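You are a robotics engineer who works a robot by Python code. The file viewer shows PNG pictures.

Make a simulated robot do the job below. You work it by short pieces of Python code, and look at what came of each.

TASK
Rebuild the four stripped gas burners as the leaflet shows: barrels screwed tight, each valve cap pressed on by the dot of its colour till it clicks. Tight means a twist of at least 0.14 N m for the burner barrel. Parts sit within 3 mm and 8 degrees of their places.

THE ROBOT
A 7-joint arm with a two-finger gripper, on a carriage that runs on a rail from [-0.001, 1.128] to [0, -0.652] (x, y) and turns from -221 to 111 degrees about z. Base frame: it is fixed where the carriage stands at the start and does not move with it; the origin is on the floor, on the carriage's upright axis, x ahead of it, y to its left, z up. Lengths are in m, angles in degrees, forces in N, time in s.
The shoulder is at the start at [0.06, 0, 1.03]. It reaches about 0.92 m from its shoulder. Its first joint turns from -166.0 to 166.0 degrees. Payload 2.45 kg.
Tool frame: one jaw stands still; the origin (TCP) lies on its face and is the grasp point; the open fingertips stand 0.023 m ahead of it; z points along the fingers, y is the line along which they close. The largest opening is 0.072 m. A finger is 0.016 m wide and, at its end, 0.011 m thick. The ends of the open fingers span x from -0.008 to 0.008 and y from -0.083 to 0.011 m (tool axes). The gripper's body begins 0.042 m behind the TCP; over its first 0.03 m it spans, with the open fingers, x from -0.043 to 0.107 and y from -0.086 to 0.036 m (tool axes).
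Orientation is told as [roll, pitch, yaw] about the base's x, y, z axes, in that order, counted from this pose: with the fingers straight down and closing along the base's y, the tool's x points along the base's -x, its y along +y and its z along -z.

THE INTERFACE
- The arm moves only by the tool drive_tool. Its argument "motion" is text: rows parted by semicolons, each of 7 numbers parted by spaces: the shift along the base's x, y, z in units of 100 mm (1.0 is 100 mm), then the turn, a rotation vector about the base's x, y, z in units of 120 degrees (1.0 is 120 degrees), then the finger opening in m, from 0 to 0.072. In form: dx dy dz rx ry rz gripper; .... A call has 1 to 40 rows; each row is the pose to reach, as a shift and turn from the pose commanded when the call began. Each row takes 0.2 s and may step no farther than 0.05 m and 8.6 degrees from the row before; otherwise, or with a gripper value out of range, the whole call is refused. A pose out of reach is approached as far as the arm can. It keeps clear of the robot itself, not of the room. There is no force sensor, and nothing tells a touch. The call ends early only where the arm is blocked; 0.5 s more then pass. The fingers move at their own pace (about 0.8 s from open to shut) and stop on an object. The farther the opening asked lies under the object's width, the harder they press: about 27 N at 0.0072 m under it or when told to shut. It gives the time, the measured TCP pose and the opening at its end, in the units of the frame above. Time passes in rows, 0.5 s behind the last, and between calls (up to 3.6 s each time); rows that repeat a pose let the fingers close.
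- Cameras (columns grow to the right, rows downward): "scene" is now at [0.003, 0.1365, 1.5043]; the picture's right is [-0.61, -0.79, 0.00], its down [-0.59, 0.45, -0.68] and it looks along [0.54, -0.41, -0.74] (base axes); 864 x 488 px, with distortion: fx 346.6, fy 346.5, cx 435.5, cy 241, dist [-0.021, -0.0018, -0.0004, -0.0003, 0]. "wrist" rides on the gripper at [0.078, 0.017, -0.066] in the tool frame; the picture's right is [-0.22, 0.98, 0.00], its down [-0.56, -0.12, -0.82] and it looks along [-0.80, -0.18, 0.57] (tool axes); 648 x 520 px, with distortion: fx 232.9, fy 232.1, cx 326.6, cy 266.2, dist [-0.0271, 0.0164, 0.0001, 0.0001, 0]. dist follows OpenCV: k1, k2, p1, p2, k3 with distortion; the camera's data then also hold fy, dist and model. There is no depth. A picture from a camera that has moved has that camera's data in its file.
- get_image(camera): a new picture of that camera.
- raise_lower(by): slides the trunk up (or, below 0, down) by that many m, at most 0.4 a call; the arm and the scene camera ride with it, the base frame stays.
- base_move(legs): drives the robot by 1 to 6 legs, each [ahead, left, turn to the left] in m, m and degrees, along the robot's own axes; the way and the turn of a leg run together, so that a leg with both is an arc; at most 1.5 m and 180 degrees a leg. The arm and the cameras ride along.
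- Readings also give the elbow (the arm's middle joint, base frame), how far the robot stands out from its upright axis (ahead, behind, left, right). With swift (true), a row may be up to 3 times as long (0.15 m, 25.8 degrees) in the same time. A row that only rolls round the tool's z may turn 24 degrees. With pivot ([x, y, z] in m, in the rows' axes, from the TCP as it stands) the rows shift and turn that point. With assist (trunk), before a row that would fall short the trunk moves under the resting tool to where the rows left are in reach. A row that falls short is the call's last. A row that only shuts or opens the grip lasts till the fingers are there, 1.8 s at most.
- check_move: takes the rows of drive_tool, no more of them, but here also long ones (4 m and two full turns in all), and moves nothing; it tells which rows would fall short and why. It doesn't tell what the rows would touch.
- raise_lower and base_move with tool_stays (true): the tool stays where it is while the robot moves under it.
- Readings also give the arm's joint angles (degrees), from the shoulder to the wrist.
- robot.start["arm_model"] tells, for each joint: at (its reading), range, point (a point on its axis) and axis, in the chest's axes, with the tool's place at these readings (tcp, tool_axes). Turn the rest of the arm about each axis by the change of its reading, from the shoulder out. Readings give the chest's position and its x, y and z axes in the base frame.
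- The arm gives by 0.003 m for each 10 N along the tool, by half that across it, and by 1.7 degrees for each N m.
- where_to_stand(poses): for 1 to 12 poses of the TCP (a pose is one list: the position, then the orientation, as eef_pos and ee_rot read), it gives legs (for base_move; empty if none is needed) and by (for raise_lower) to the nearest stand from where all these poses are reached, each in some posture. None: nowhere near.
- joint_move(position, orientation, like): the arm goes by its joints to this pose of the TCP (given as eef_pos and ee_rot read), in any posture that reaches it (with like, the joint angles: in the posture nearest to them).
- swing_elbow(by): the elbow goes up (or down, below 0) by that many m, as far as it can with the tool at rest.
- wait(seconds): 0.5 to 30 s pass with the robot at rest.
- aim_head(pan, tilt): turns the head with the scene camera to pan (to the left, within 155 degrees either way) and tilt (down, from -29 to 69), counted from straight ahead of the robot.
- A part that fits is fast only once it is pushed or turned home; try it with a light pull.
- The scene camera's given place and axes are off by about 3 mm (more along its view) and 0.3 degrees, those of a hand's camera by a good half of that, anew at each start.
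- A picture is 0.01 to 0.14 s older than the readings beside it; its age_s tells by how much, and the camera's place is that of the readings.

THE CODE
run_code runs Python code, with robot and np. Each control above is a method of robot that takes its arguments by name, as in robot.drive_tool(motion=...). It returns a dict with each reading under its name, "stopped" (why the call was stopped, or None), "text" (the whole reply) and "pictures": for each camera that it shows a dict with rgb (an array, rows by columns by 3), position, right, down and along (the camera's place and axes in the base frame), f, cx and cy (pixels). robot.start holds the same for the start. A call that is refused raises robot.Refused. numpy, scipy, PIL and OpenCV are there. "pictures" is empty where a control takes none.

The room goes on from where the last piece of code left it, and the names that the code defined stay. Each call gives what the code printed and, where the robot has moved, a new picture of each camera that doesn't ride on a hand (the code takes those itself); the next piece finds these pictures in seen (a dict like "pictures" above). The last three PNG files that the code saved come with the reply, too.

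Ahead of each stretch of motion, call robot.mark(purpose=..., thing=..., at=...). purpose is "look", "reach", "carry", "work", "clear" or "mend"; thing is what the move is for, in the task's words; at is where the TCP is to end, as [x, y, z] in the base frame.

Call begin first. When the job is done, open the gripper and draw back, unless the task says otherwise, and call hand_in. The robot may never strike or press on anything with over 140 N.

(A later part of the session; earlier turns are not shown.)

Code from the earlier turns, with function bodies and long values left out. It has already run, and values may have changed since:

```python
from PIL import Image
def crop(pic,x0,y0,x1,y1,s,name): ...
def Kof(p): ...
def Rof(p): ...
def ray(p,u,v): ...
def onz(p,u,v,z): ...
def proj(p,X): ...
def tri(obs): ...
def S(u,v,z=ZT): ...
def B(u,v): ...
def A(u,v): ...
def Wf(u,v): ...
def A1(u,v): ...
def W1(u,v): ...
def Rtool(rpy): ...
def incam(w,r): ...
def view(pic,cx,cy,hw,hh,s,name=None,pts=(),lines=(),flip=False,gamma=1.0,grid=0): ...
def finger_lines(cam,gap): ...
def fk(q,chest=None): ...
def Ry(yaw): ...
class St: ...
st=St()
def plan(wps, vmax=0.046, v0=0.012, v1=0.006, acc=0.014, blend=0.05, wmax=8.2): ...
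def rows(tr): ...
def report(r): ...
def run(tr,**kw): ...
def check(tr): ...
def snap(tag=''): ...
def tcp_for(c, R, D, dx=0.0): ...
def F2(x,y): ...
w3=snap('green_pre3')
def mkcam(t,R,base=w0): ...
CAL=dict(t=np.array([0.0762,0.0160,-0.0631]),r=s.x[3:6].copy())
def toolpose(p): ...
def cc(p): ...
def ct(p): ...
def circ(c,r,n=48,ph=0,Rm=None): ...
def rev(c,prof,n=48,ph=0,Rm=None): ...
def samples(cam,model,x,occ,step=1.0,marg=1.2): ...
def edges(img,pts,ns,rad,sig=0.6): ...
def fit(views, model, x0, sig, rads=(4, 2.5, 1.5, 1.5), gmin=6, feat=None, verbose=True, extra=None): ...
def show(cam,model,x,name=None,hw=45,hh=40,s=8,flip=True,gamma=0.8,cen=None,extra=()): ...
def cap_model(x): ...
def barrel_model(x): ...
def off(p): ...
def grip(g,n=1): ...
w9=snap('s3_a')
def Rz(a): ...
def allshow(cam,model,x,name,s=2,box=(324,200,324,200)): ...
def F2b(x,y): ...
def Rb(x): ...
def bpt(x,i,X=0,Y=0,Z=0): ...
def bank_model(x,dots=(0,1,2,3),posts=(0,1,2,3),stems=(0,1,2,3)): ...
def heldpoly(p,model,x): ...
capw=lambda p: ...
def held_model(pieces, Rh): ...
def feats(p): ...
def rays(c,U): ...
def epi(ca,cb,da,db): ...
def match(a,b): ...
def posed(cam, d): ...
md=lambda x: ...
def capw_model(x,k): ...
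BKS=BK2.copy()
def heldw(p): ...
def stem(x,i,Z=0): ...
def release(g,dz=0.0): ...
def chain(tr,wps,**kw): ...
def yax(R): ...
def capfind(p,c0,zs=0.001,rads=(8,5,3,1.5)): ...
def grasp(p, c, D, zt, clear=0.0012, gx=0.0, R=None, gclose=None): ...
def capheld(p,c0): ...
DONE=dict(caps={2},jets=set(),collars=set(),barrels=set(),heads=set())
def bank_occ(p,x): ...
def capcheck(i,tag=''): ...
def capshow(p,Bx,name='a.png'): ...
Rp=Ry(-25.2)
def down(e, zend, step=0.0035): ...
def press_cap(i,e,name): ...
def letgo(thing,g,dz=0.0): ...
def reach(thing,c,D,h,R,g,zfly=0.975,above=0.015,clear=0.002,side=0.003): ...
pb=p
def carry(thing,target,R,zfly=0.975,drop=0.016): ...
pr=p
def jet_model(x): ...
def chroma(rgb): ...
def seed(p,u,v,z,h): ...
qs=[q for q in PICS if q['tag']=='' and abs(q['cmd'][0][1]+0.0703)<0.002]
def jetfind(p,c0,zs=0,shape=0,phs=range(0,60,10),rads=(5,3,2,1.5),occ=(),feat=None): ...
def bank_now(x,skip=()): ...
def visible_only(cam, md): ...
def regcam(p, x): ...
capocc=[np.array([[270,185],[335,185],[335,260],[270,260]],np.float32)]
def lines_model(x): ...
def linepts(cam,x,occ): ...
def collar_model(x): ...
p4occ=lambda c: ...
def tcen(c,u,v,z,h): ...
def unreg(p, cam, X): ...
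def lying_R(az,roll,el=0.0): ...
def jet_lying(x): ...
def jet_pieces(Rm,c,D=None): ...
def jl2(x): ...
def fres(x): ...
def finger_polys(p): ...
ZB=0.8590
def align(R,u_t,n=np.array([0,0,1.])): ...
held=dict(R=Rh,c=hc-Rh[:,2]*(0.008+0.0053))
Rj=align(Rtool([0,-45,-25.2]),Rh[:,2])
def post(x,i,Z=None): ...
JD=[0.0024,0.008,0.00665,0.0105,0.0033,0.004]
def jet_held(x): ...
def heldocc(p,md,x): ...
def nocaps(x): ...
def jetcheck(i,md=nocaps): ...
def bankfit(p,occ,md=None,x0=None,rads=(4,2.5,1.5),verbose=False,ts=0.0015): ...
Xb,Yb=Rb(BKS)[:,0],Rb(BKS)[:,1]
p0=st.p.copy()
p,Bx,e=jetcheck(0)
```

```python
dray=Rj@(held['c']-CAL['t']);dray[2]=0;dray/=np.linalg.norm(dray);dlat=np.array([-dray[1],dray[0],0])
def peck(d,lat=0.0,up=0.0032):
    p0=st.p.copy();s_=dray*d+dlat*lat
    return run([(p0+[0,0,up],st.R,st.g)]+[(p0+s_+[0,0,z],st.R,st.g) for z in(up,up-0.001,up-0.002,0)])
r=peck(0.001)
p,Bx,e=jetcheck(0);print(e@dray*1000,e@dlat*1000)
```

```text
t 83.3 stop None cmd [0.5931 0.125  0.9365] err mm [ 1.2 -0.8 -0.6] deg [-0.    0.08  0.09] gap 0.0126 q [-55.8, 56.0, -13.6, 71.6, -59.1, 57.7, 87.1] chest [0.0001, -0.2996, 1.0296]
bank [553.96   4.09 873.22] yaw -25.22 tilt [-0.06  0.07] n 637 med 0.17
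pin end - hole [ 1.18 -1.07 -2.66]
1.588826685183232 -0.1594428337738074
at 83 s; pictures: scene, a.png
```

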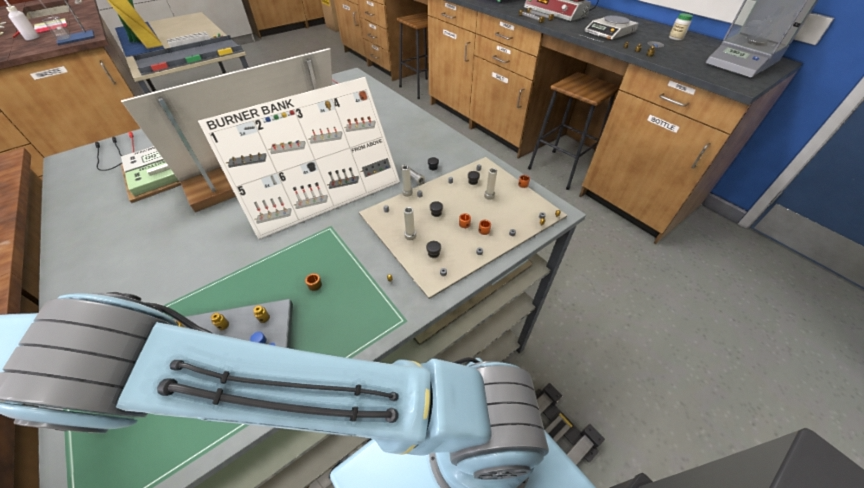

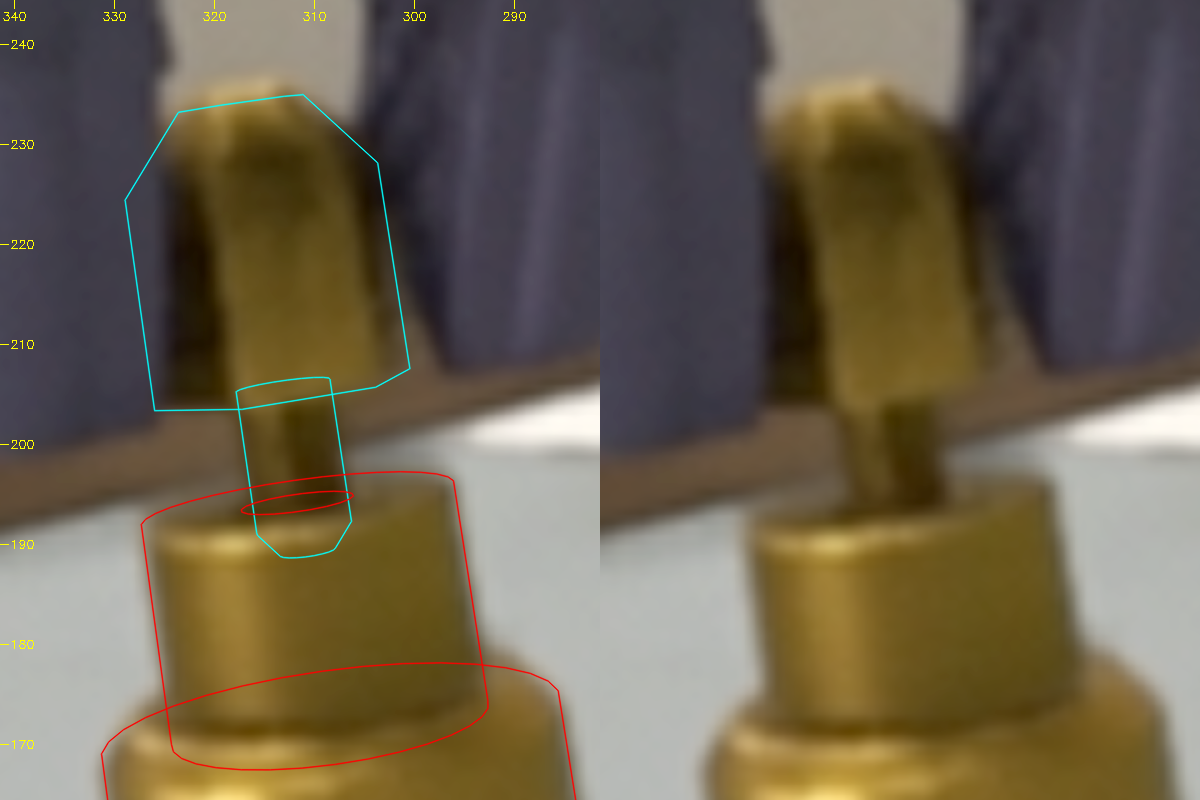

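```python
r=run([(st.p+[0,0,z],st.R,st.g) for z in(-0.002,-0.004)])
p,Bx,e=jetcheck(0);print(e@dray*1000,e@dlat*1000)
pa=p
if e[2]<-0.0055:
    robot.mark(purpose='clear',thing='jet',at=st.p.round(3).tolist())
    r=run([(st.p,st.R,0.022),(st.p+yax(st.R)*0.0015,st.R,0.022)])
    p=snap('jet0_released')
    Image.fromarray(np.hstack([view(q,312,205,30,40,10,flip=True,gamma=0.8,grid=10) for q in(pa,p)])).save('b.png')
```

```text
t 84.0 stop None cmd [0.5931 0.125  0.9325] err mm [ 1.6 -0.2  1.4] deg [-0.04 -0.01  0.09] gap 0.0126 q [-55.9, 56.3, -13.7, 71.7, -59.2, 57.5, 87.6] chest [0.0001, -0.2998, 1.0296]
bank [552.52   4.56 874.09] yaw -25.32 tilt [-0.12  0.09] n 664 med 0.18
pin end - hole [ 1.09 -1.04 -5.37]
1.4942511817561066 -0.1946761773485168
at 84 s; pictures: scene, a.png
```

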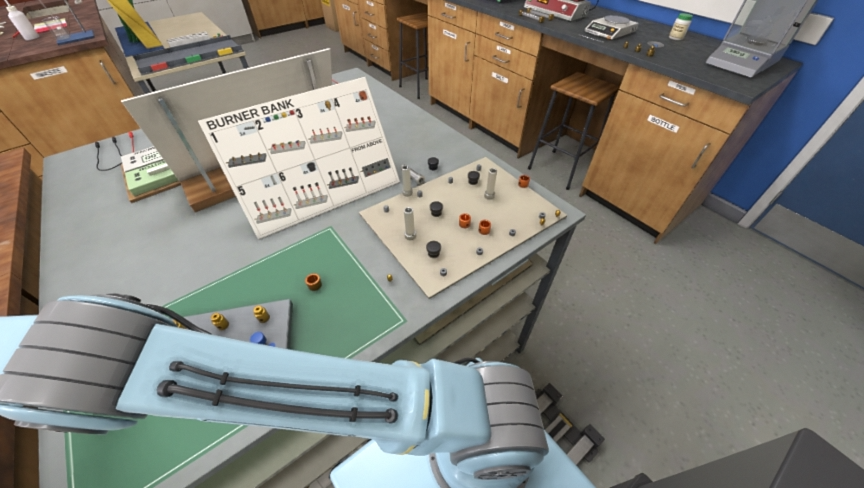

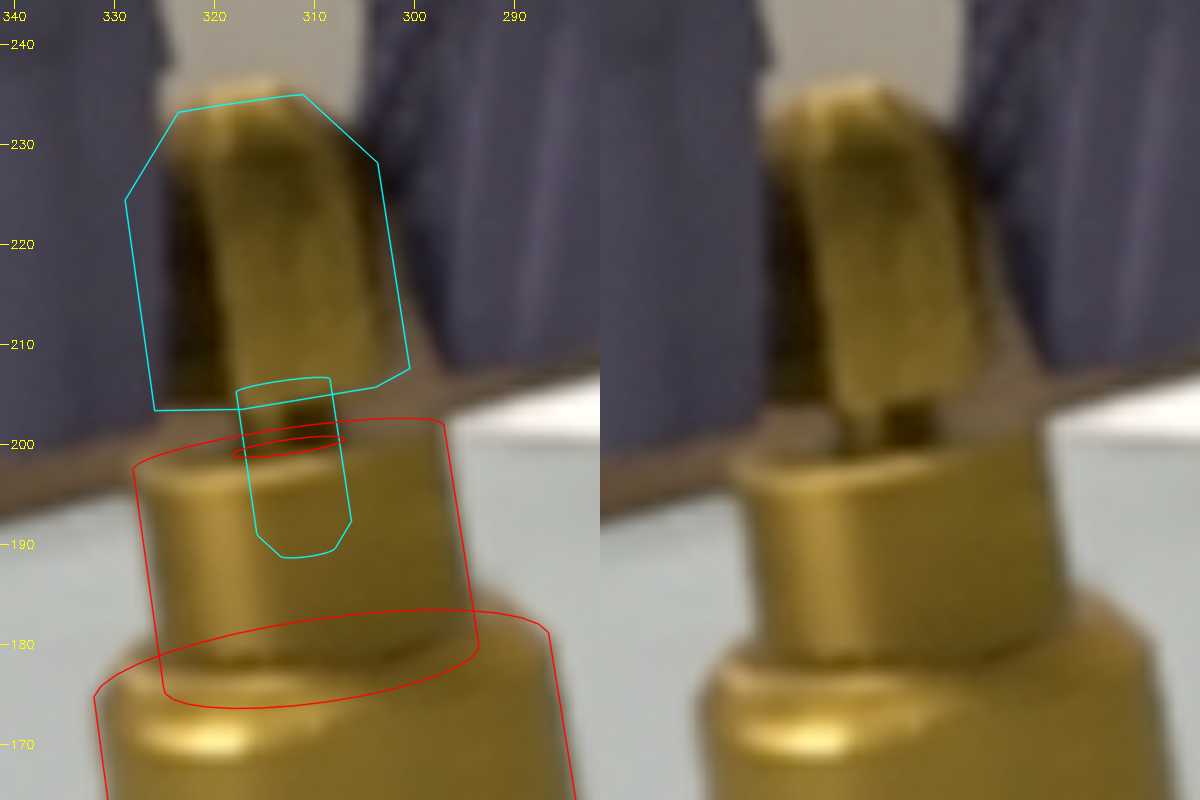

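```python
robot.mark(purpose='clear',thing='jet',at=st.p.round(3).tolist())
r=run([(st.p+[0,0,0.001],st.R,st.g),(st.p+[0,0,0.001],st.R,0.024),(st.p+[0,0,0.001]+yax(st.R)*0.003,st.R,0.024)])
p=snap('jet0_released')
Image.fromarray(np.hstack([view(q,312,205,30,40,10,flip=True,gamma=0.8,grid=10) for q in(pa,p)])).save('b.png')
Bx=bankfit(p,finger_polys(p)+capocc,nocaps)
xj=fit([(cc(p),finger_polys(p))],lambda x:jet_model(x)[:1],np.r_[post(Bx,0)-[0,0,0.008],np.radians(-25+30),JD],[.0003,.0003,.002,0.2,0,0,.0003,.0005,.0005,.0005],rads=(3,2,1.5))
print('jet',(xj[:3]-post(Bx,0))*1000)
show(cc(p),lambda x:jet_model(x)[:1],xj,'a.png',hw=30,hh=30,s=12)
```

```text
t 85.1 stop None cmd [0.5944 0.1277 0.9335] err mm [ 1.6 -0.3  0.9] deg [-0.08 -0.1  -0.01] gap 0.0244 q [-55.9, 56.6, -13.6, 70.7, -59.1, 58.1, 86.9] chest [0.0001, -0.2996, 1.0296]
bank [553.65   4.99 873.97] yaw -25.30 tilt [-0.13  0.14] n 647 med 0.18
fit [604.7  113.15 901.43 -49.13   2.4    8.     6.7   10.81   3.42   3.57] sd [ 0.24  0.19  0.06 94.88  0.    0.    0.07  0.23  0.22  0.23] n 85 med 0.2
jet [-0.3297 -0.4117 -7.8993]
at 85 s; pictures: scene, b.png, a.png
```

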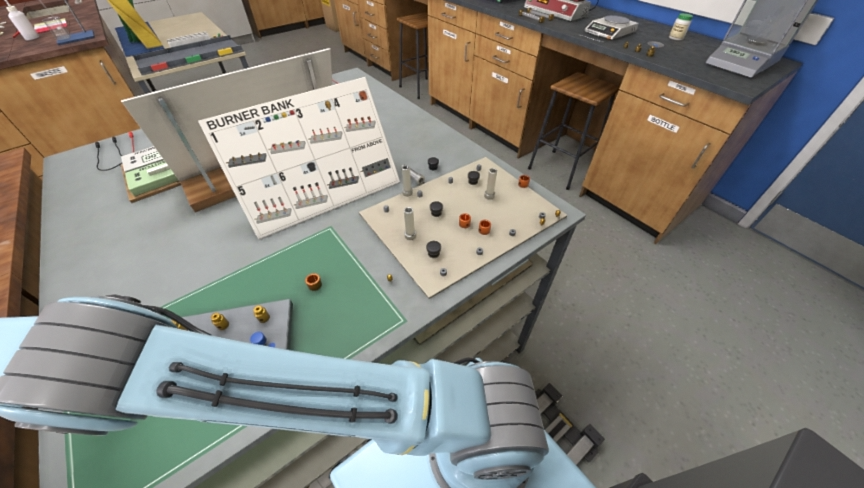

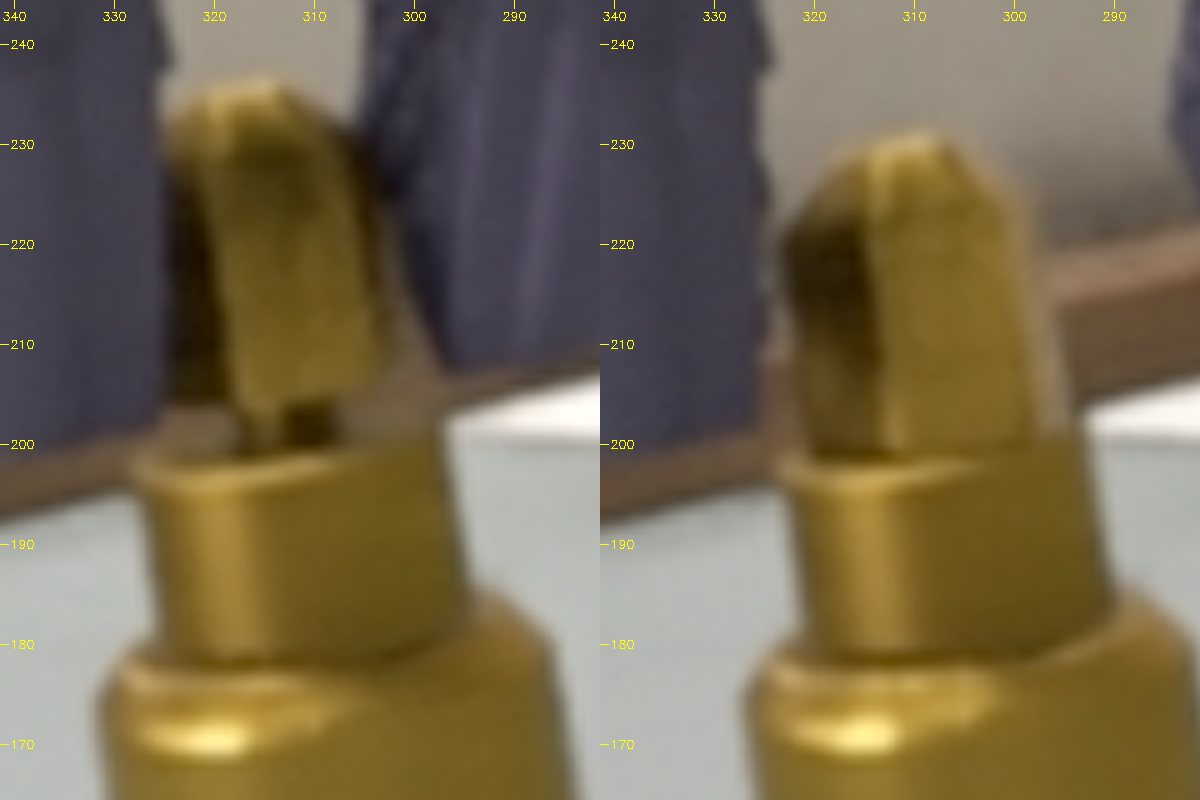

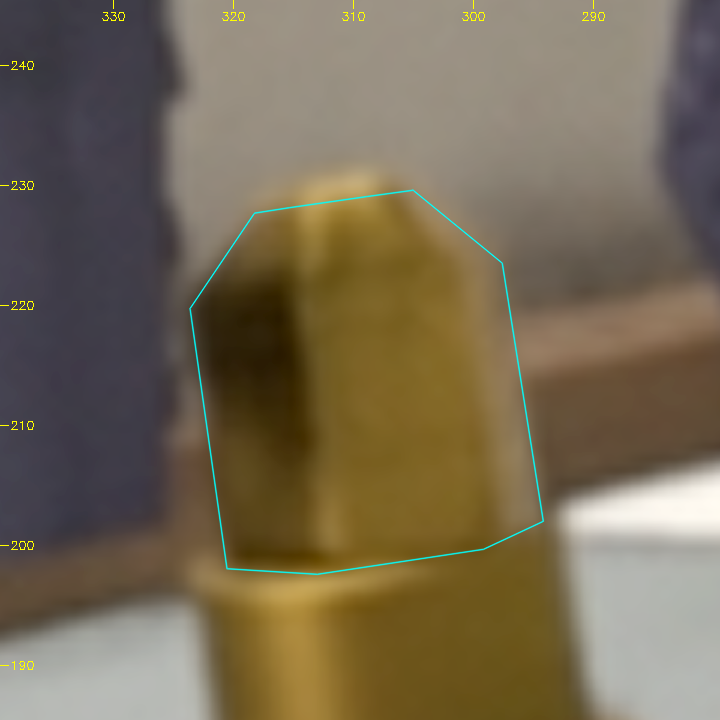

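```python
DONE['jets'].add(0);JD=[0.0024,0.008,0.0067,0.0108,0.0031,0.0042];JW=0.0116
ZT=BKS[2]-0.024
for q,uv in ((w9,(72,260)),(qs[0],(117,303))): x=jetfind(q,seed(q,*uv,ZT,0.014),phs=(25,33,41))
cj=[0.4385,-0.3665,ZT];Rg=Ry(-27.5)
pre=np.array(cj)+[0,0,0.023+0.010+0.023]+yax(Rg)*(JW/2+0.002)
robot.mark(purpose='reach',thing='jet',at=(pre-[0,0,0.022]).round(3).tolist())
up=st.p+[-0.01,0.005,0.05]
r=run(plan([(up,),(np.r_[pre[:2],0.97],Rg,0.022),(pre,)],blend=0.035,v1=0.004,acc=0.011))
p=snap('j1_pre');print(off(p))
xj=jetfind(p,cj,phs=(25,33,41));xj2=jetfind(p,xj[:3],phs=(np.degrees(xj[3]),),zs=0.002,rads=(2,1.5))
show(cc(p),jet_model,xj,'a.png',hw=50,hh=40,s=10)
view(p,324,260,324,260,2,'b.png',flip=True)
```

```text
jet [ 438.08 -370.71  850.61] phase 39.3  scores [(0.23, 39), (0.29, 31), (0.3, 31)]
jet [ 439.89 -372.14  850.61] phase 39.2  scores [(0.21, 39), (0.22, 35), (0.22, 39)]
t 88.7 stop None cmd [ 0.4421 -0.3596  0.9066] err mm [ 0.5  0.5 -0.1] deg [ 0.04 -0.36  0.1 ] gap 0.0215 q [16.4, 28.1, 9.3, 128.9, -17.9, 27.1, 22.6] chest [0.0002, -0.3001, 1.0306]
[0.0014 0.0017 0.0002]
jet [ 440.7  -367.4   850.61] phase 39.1  scores [(0.31, 39), (0.31, 40), (0.32, 40)]
jet [ 441.55 -368.25  848.99] phase 40.4  scores [(0.22, 40)]
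at 89 s; pictures: scene, a.png, b.png
```

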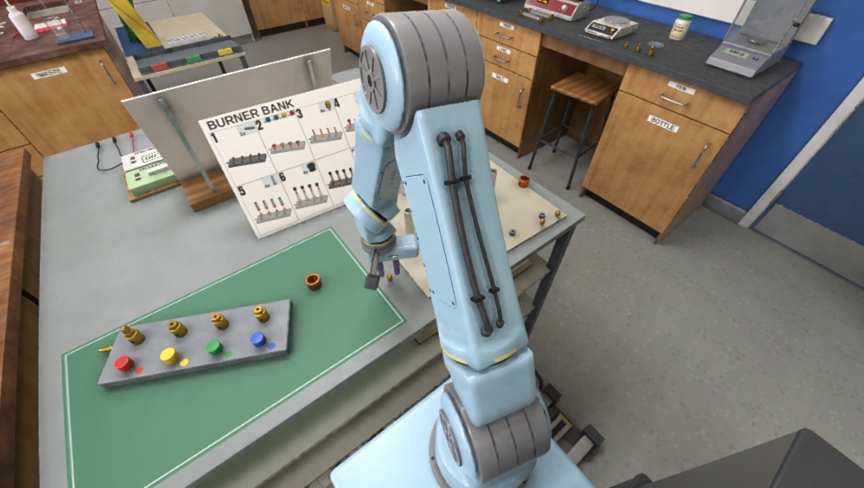

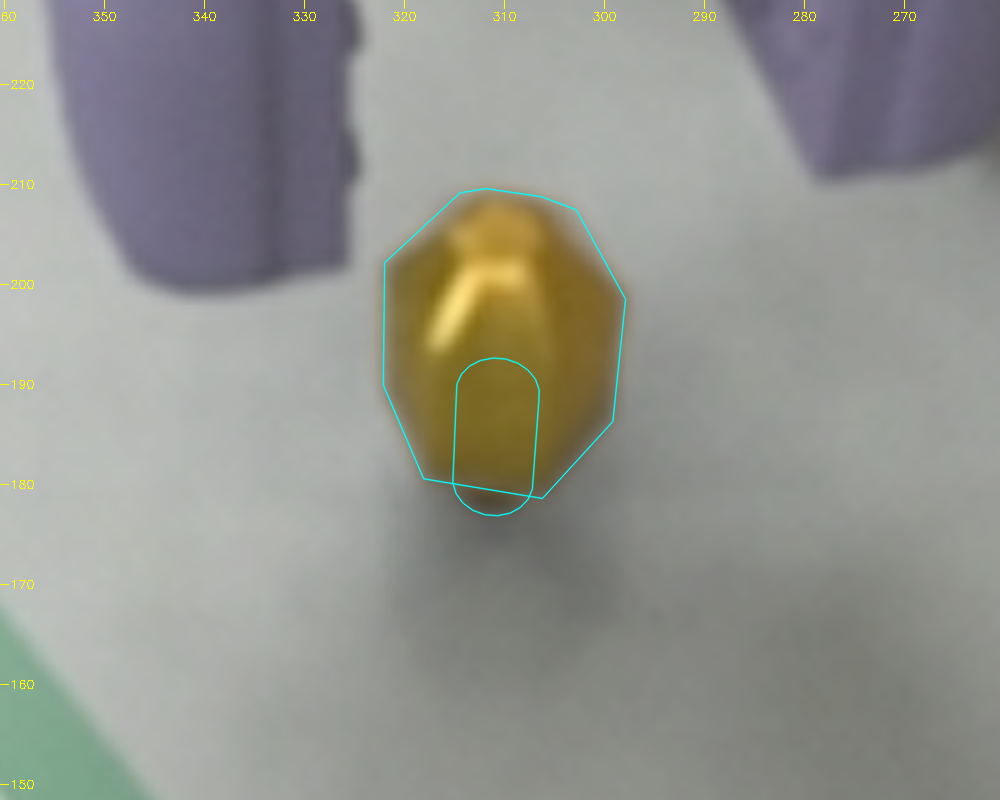

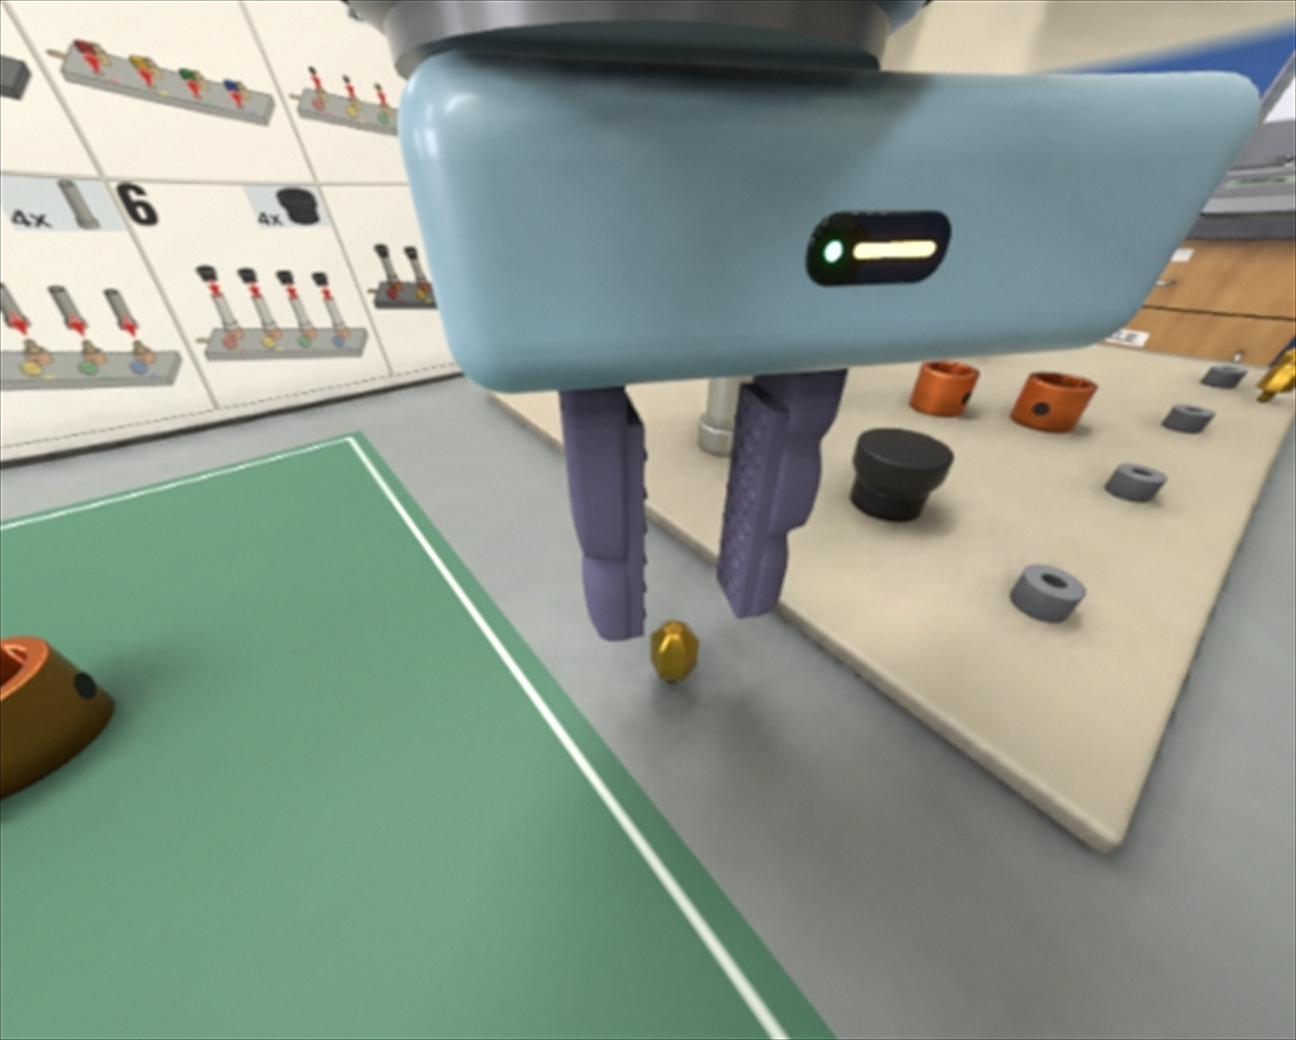

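```python
def grasp(p,c,D,zt,clear=0.002,gx=0.0,R=None,gclose=None,frac=0.25):
    R=st.R if R is None else R
    T=np.array(c)+[0,0,zt+0.023]+yax(R)*(D/2+clear)-R[:,0]*gx-off(p)
    mid=np.r_[T[:2],st.p[2]-frac*(st.p[2]-T[2])]
    tr=plan([(mid,R),(T,)],v0=0.006,v1=0.004,acc=0.004,blend=0.003)
    return run(tr+[(T,R,max(0,D-0.010) if gclose is None else gclose)])
pj1=p;xj=(xj+xj2)/2
r=grasp(p,xj[:3],JW,0.0115,clear=0.0022,R=Ry(-20.5),gclose=0.002)
p=snap('j1_held');print(off(p))
def jetheld(p,z0,y0=None,x0=0.0,sy=0.00015,sz=0.0007):
    pt,Rt=toolpose(p);held['R']=np.diag([1.,-1,-1]);y0=-p['gap']/2+0.0003 if y0 is None else y0
    x=fit([(ct(p),finger_polys(p))],jet_held,[x0,y0,z0,0,0,0],[.002,sy,sz,0,0,0],rads=(3,2,1.5),gmin=5);return x
pt,Rt=toolpose(p);z0=pt[2]-ZT;print('z by pose',z0,'by command',0.0345)
xh=jetheld(p,0.0345)
a=show(ct(p),jet_held,xh,hw=30,hh=35,s=10,gamma=0.7,cen=(313,212));b=view(p,313,212,30,35,10,flip=True,gamma=0.7)
Image.fromarray(np.hstack([a,b])).save('a.png')
```

```text
t 91.0 stop None cmd [ 0.4425 -0.362   0.8841] err mm [-0.4  0.   0.3] deg [ 0.22  0.02 -0.  ] gap 0.0125 q [17.2, 31.4, 9.7, 129.2, -19.9, 23.6, 18.9] chest [0.0001, -0.3001, 1.0306]
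[-0.0002 -0.      0.001 ]
z by pose 0.03453924367483463 by command 0.0345
fit [-0.8  -6.08 34.15  0.    0.    0.  ] sd [0.31 0.11 0.31 0.   0.   0.  ] n 43 med 0.11
at 91 s; pictures: scene, a.png
```

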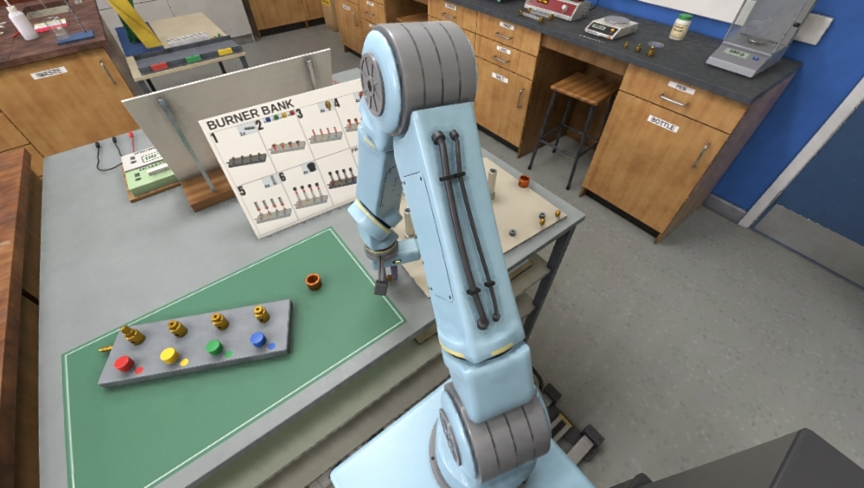

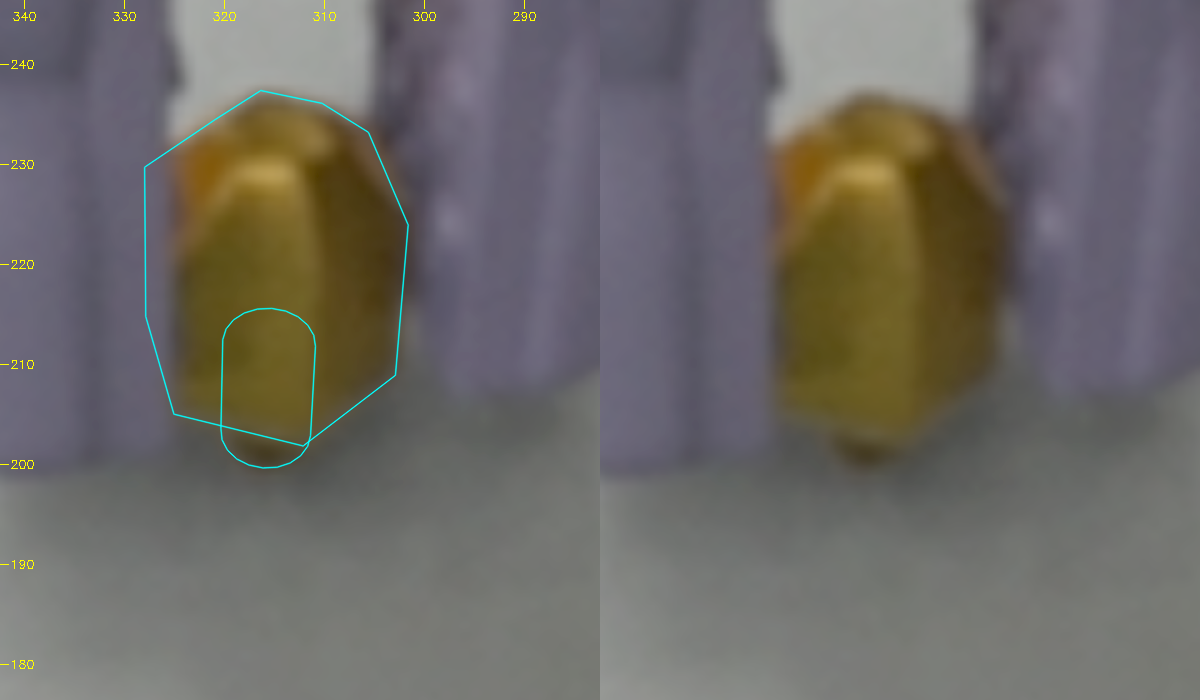

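```python
JW=0.0134
held['c']=xh[:3].copy()
r=carry('jet',post(BKS,1)+[0,0,0.007],Rp,zfly=0.975,drop=0.015)
def jetcheck(i,refit=False,md=None):
    p=snap('jet')
    if refit:
        x=fit([(ct(p),finger_polys(p))],jet_held,np.r_[held['c'],0,0,0],[.001,.00015,.0005,0,0,0],rads=(2,1.5),gmin=5)
    xh=np.r_[held['c'],0,0,0]
    Bx=bankfit(p,finger_polys(p)+heldocc(p,jet_held,xh),md);e=heldw(p)-post(Bx,i);print('pin end - hole',np.round(e*1000,2),'in bank axes',np.round(Rb(Bx).T@e*1000,2))
    t_=ct(p);a=show(t_,jet_held,xh,hw=30,hh=40,s=10,cen=(312,205),extra=[(np.vstack([q,q[:1]]),(255,0,0)) for q in samples(cc(p),visible_only(cc(p),bank_now),Bx,[])[1]])
    Image.fromarray(np.hstack([a,view(p,312,205,30,40,10,flip=True,gamma=0.8)])).save('a.png')
    return p,Bx,e
p,Bx,e=jetcheck(1,True)
allshow(cc(p),visible_only(cc(p),bank_now),Bx,'b.png',s=2)
```

```text
t 94.4 stop None cmd [0.5726 0.0466 0.9515] err mm [ 2.8  0.7 -0.8] deg [ 0.14 -0.18  0.1 ] gap 0.0125 q [-26.1, 48.5, 14.2, 74.8, -31.2, 68.1, 48.7] chest [0.0001, -0.3001, 1.0303]
fit [-0.7  -6.06 33.85  0.    0.    0.  ] sd [0.23 0.09 0.25 0.   0.   0.  ] n 43 med 0.11
bank [552.69   4.72 874.51] yaw -25.14 tilt [0.04 0.04] n 1533 med 0.18
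pin end - hole [1.76 0.76 5.8 ] in bank axes [1.27 1.44 5.8 ]
at 94 s; pictures: scene, a.png, b.png
```

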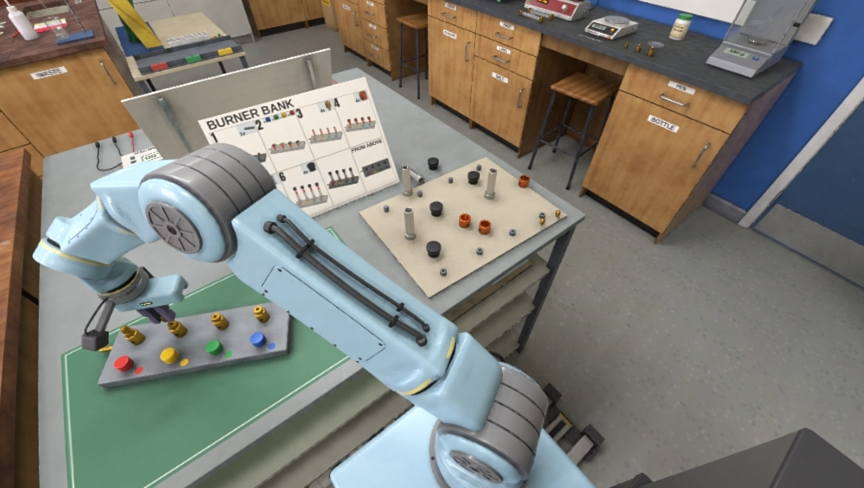

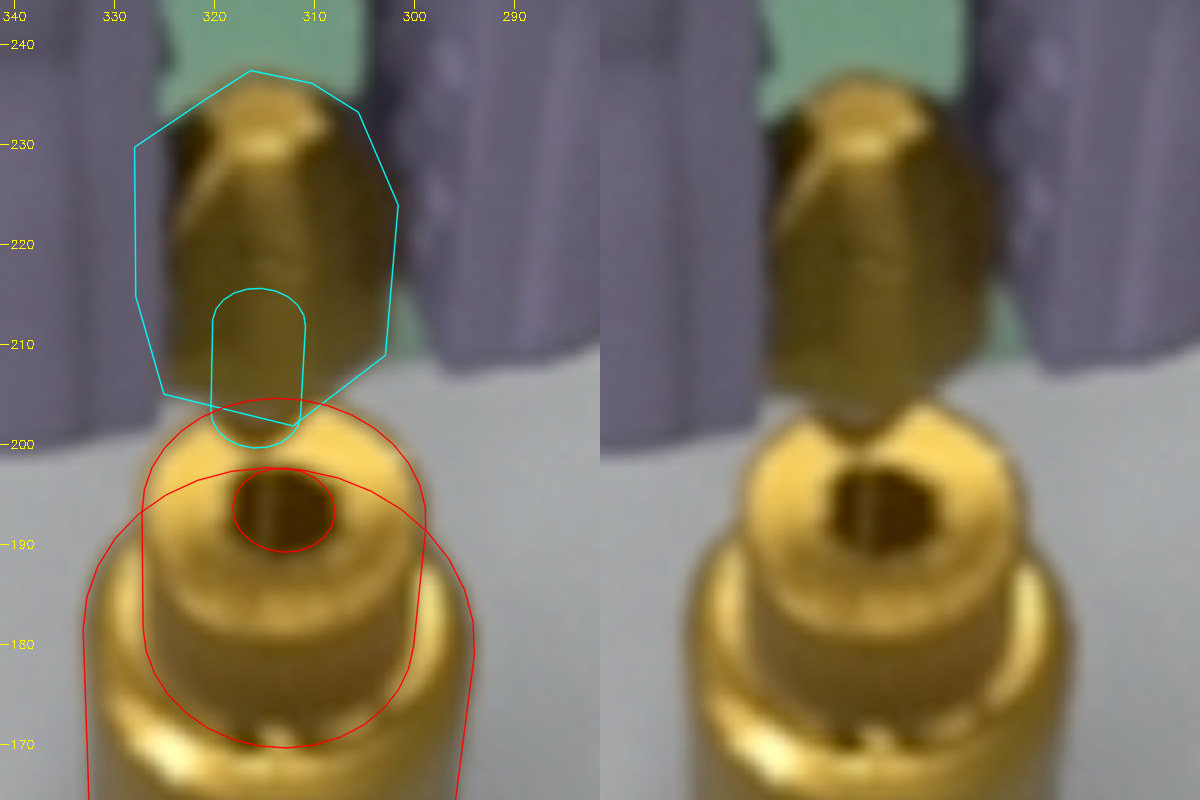

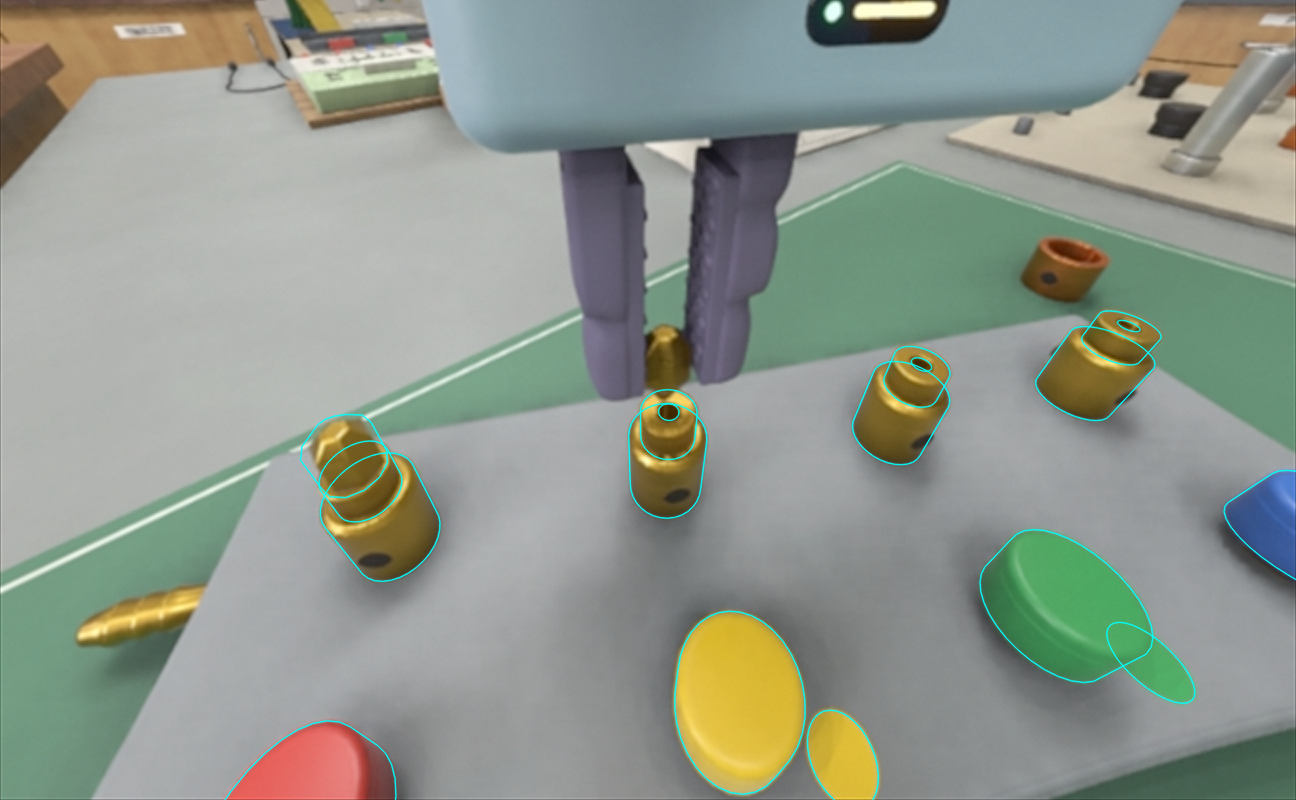

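```python
held['c']=np.array([-0.00075,-0.00607,0.0340])
e=heldw(p)-post(Bx,1)
r=run(down(e*[0.8,0.8,1],0.0013,step=0.002))
p,Bx,e=jetcheck(1)
```

```text
t 95.3 stop None cmd [0.5712 0.046  0.9469] err mm [1.2 1.6 1. ] deg [ 0.05 -0.13  0.1 ] gap 0.0125 q [-26.1, 48.5, 14.2, 75.5, -31.0, 67.3, 49.1] chest [0.0001, -0.3001, 1.0303]
bank [554.36   3.91 874.65] yaw -25.09 tilt [0.09 0.06] n 1558 med 0.18
pin end - hole [-0.23  0.42  2.63] in bank axes [-0.39  0.28  2.63]
at 95 s; pictures: scene, a.png
```

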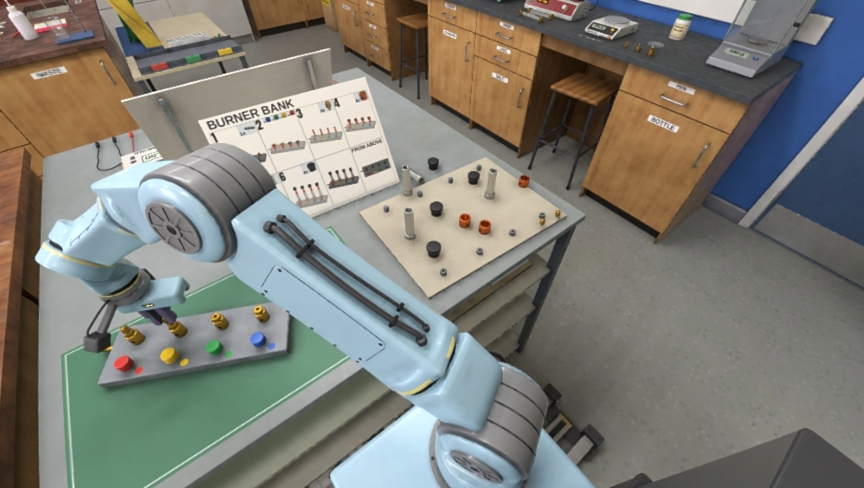

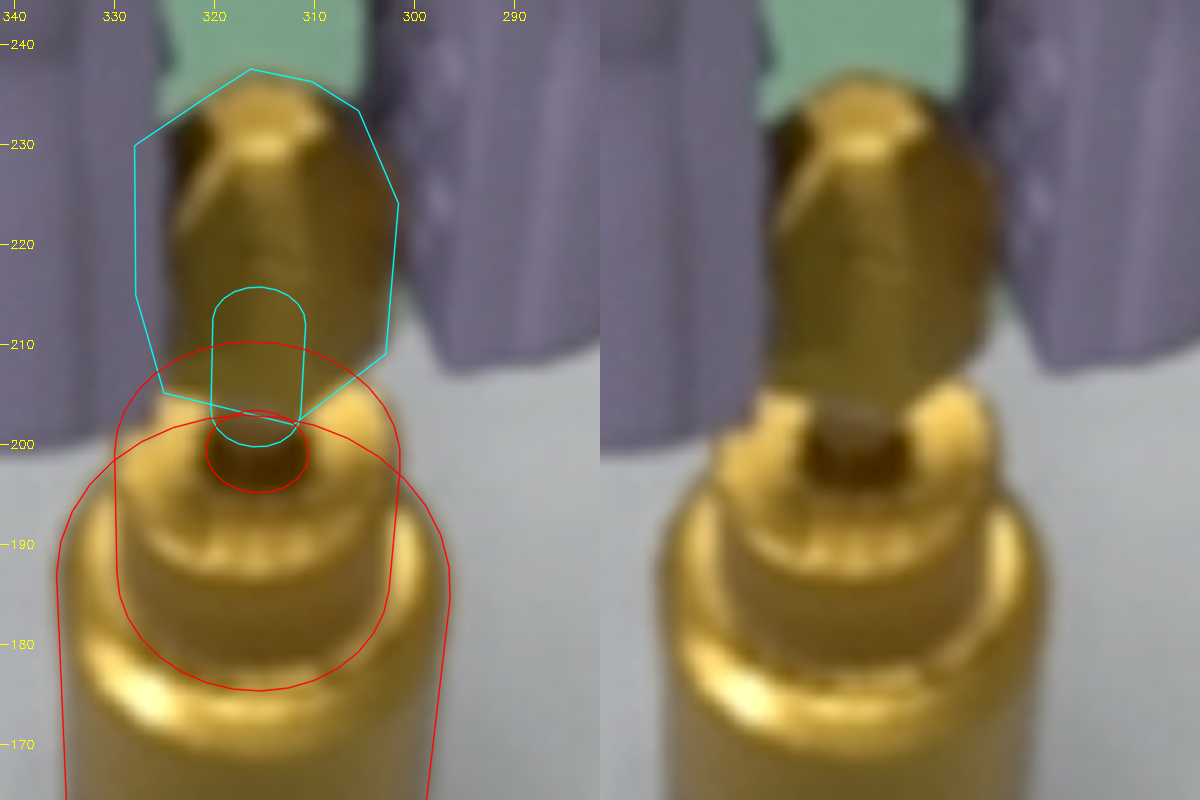

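```python
r=run(down(e*[0.8,0.8,1],-0.002,step=0.0016))
p,Bx,e=jetcheck(1)
```

```text
t 96.2 stop None cmd [0.5714 0.0457 0.9422] err mm [3.  0.7 0.1] deg [ 0.14 -0.18  0.1 ] gap 0.0125 q [-26.1, 48.8, 14.1, 75.7, -30.9, 66.7, 49.3] chest [0.0001, -0.3001, 1.0303]
bank [553.     4.98 876.36] yaw -25.15 tilt [-0.01  0.03] n 1557 med 0.18
pin end - hole [ 0.23 -0.02 -1.54] in bank axes [ 0.22  0.08 -1.54]
at 96 s; pictures: scene, a.png
```

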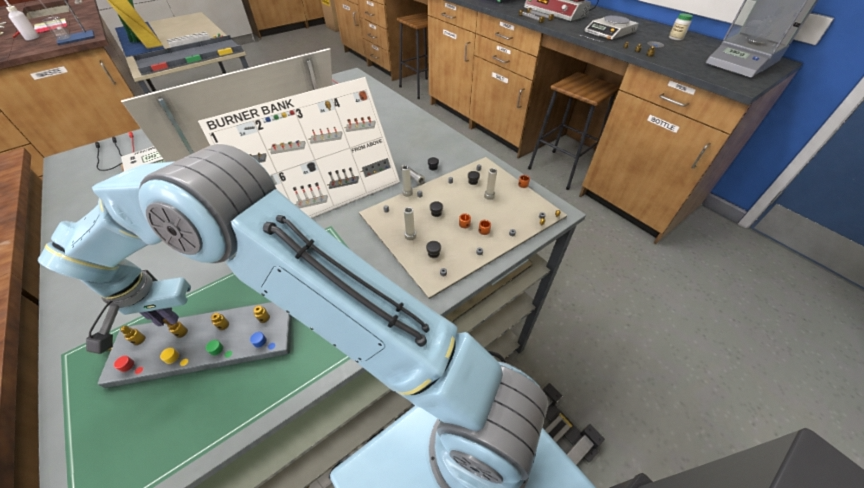

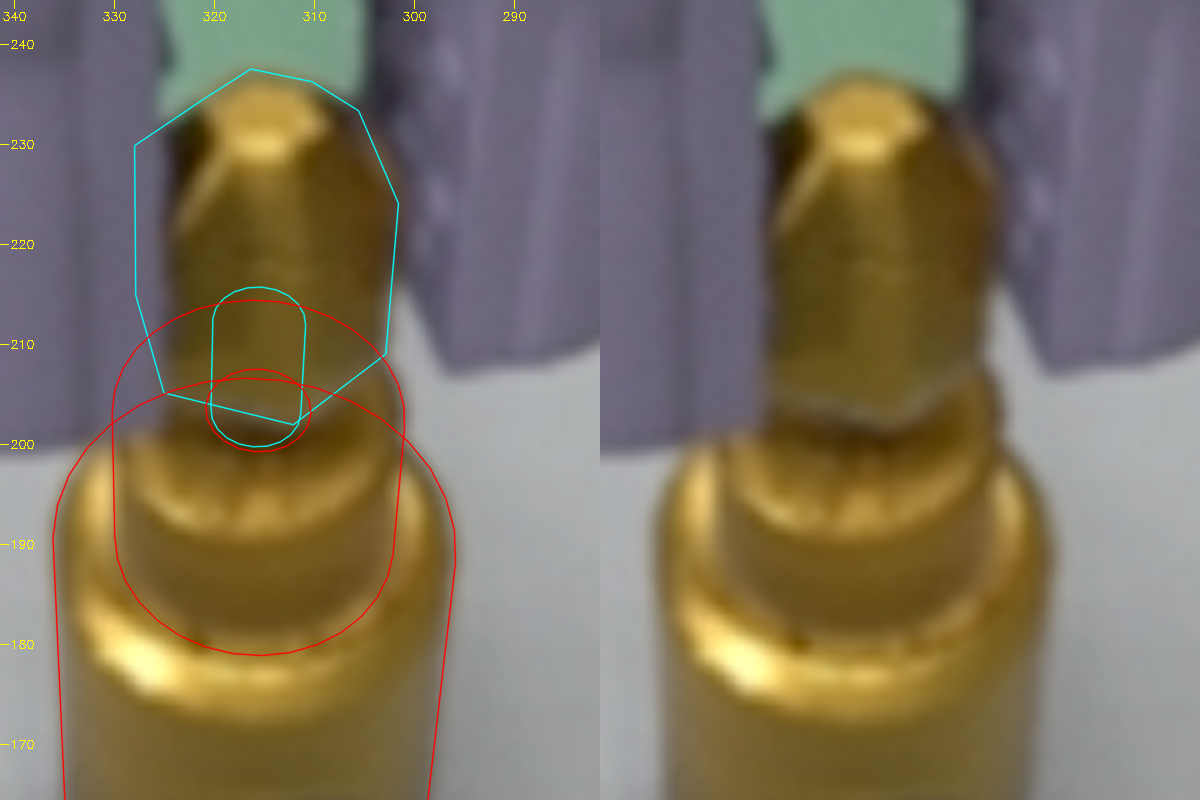

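```python
robot.mark(purpose='work',thing='jet (push home, light pull)',at=(st.p-[0,0,0.0065]).round(3).tolist())
p0=st.p+[0,0,-0.008-e[2]]
r=run([(st.p+[0,0,(-0.0128-e[2])*k/4],st.R,st.g) for k in range(1,5)])
p,Bx,e=jetcheck(1)
r=run([(p0+[0,0,z],st.R,st.g) for z in(-0.001,0.0022)])
p,Bx,e=jetcheck(1)
```

```text
t 97.2 stop None cmd [0.5714 0.0457 0.931 ] err mm [1.4 0.2 4.3] deg [ 0.23 -0.22  0.3 ] gap 0.0125 q [-26.1, 49.3, 14.0, 76.1, -30.6, 65.4, 49.8] chest [-0.0002, -0.3002, 1.0305]
bank [553.64   3.51 875.58] yaw -25.10 tilt [-0.04  0.05] n 1597 med 0.18
pin end - hole [ 0.28  0.15 -8.55] in bank axes [ 0.2   0.26 -8.55]
t 98.0 stop None cmd [0.5714 0.0457 0.938 ] err mm [2.1 1.6 0. ] deg [ 0.19 -0.31  0.2 ] gap 0.0125 q [-26.2, 49.0, 13.9, 76.1, -30.7, 65.8, 49.7] chest [0.0002, -0.3002, 1.0301]
bank [553.24   4.46 875.64] yaw -25.12 tilt [0.04 0.1 ] n 1599 med 0.18
pin end - hole [-0.11 -0.2  -7.56] in bank axes [ 0.   -0.23 -7.56]
at 98 s; pictures: scene, a.png
```

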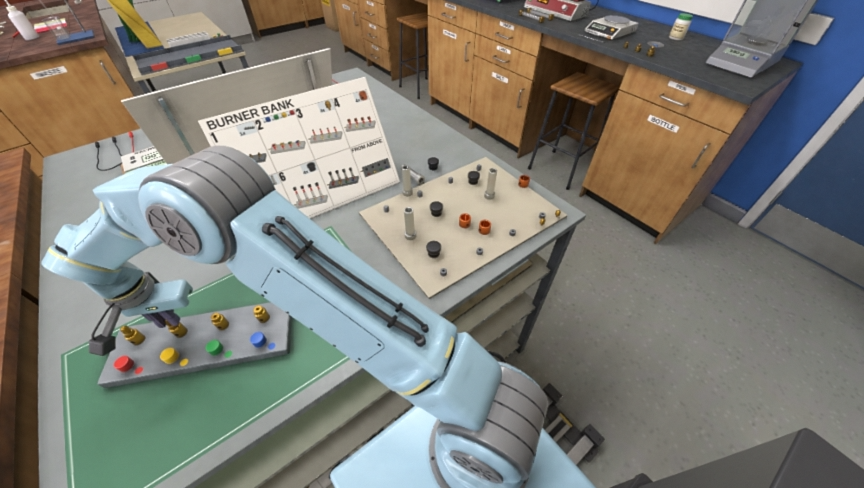

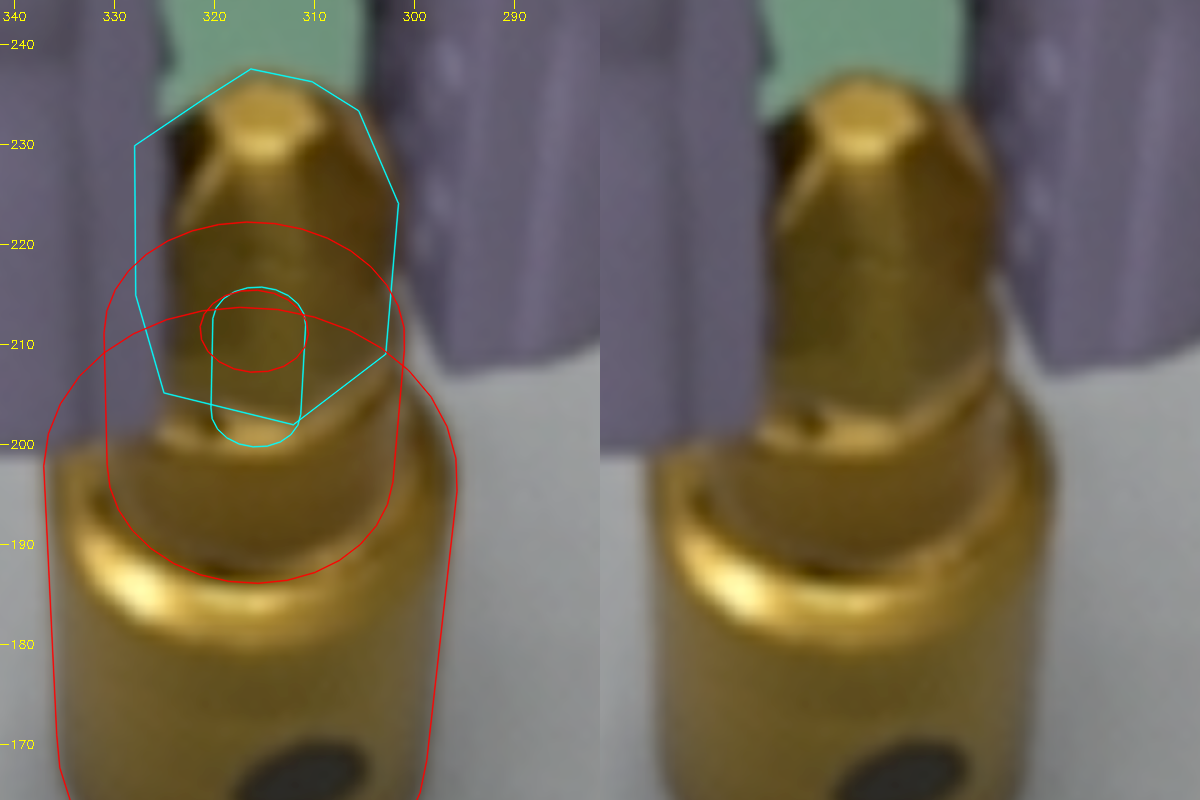

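```python
DONE['jets'].add(1)
letgo('jet',0.024,-0.0025)
p=snap('jet1_released');view(p,312,205,30,40,8,'c.png',flip=True,gamma=0.8)
for q,uv in ((pr,(26,222)),(pb,(129,303))): x=jetfind(q,seed(q,*uv,ZB,0.015),phs=(54,))
for q,uv in ((w3,(183,96)),(pb,(107,316))): x=jetfind(q,seed(q,*uv,ZB,0.015),phs=(18,))
cj=[0.3455,-0.782,ZB]
p=reach('jet',cj,JW,0.023,Ry(-6),0.024,zfly=0.995,above=0.010,clear=0.002)
print(off(p))
xj=jetfind(p,cj,phs=(46,54,62));xj2=jetfind(p,xj[:3],phs=(np.degrees(xj[3]),),zs=0.002,rads=(2,1.5))
show(cc(p),jet_model,xj,'a.png',hw=50,hh=40,s=10)
view(p,324,260,324,260,2,'b.png',flip=True)
```

```text
t 98.8 stop None cmd [0.5714 0.0457 0.9355] err mm [0.2 1.2 0.3] deg [ 0.14 -0.18 -0.2 ] gap 0.0243 q [-26.3, 49.1, 13.8, 76.4, -30.4, 65.3, 50.4] chest [0.0001, -0.3001, 1.0303]
jet [ 343.49 -780.42  859.  ] phase 53.8  scores [(0.19, 54)]
jet [ 346.25 -782.01  859.  ] phase 55.2  scores [(0.28, 55)]
jet [ 341.51 -838.57  859.  ] phase 19.5  scores [(0.47, 19)]
jet [ 342.85 -840.14  859.  ] phase 20.0  scores [(0.28, 20)]
t 104.1 stop None cmd [ 0.3464 -0.7733  0.915 ] err mm [ 1.2 -0.1  1.1] deg [-0.11 -0.09 -0.4 ] gap 0.0243 q [65.3, 42.6, 9.6, 93.9, -22.8, 51.4, -58.7] chest [0.0002, -0.3, 1.0303]
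[-0.0006 -0.001   0.0008]
jet [ 344.43 -781.26  859.  ] phase 54.2  scores [(0.22, 54), (0.22, 54), (0.22, 54)]
jet [ 345.23 -781.63  857.82] phase 55.1  scores [(0.19, 55)]
at 104 s; pictures: scene, c.png, a.png, b.png
```

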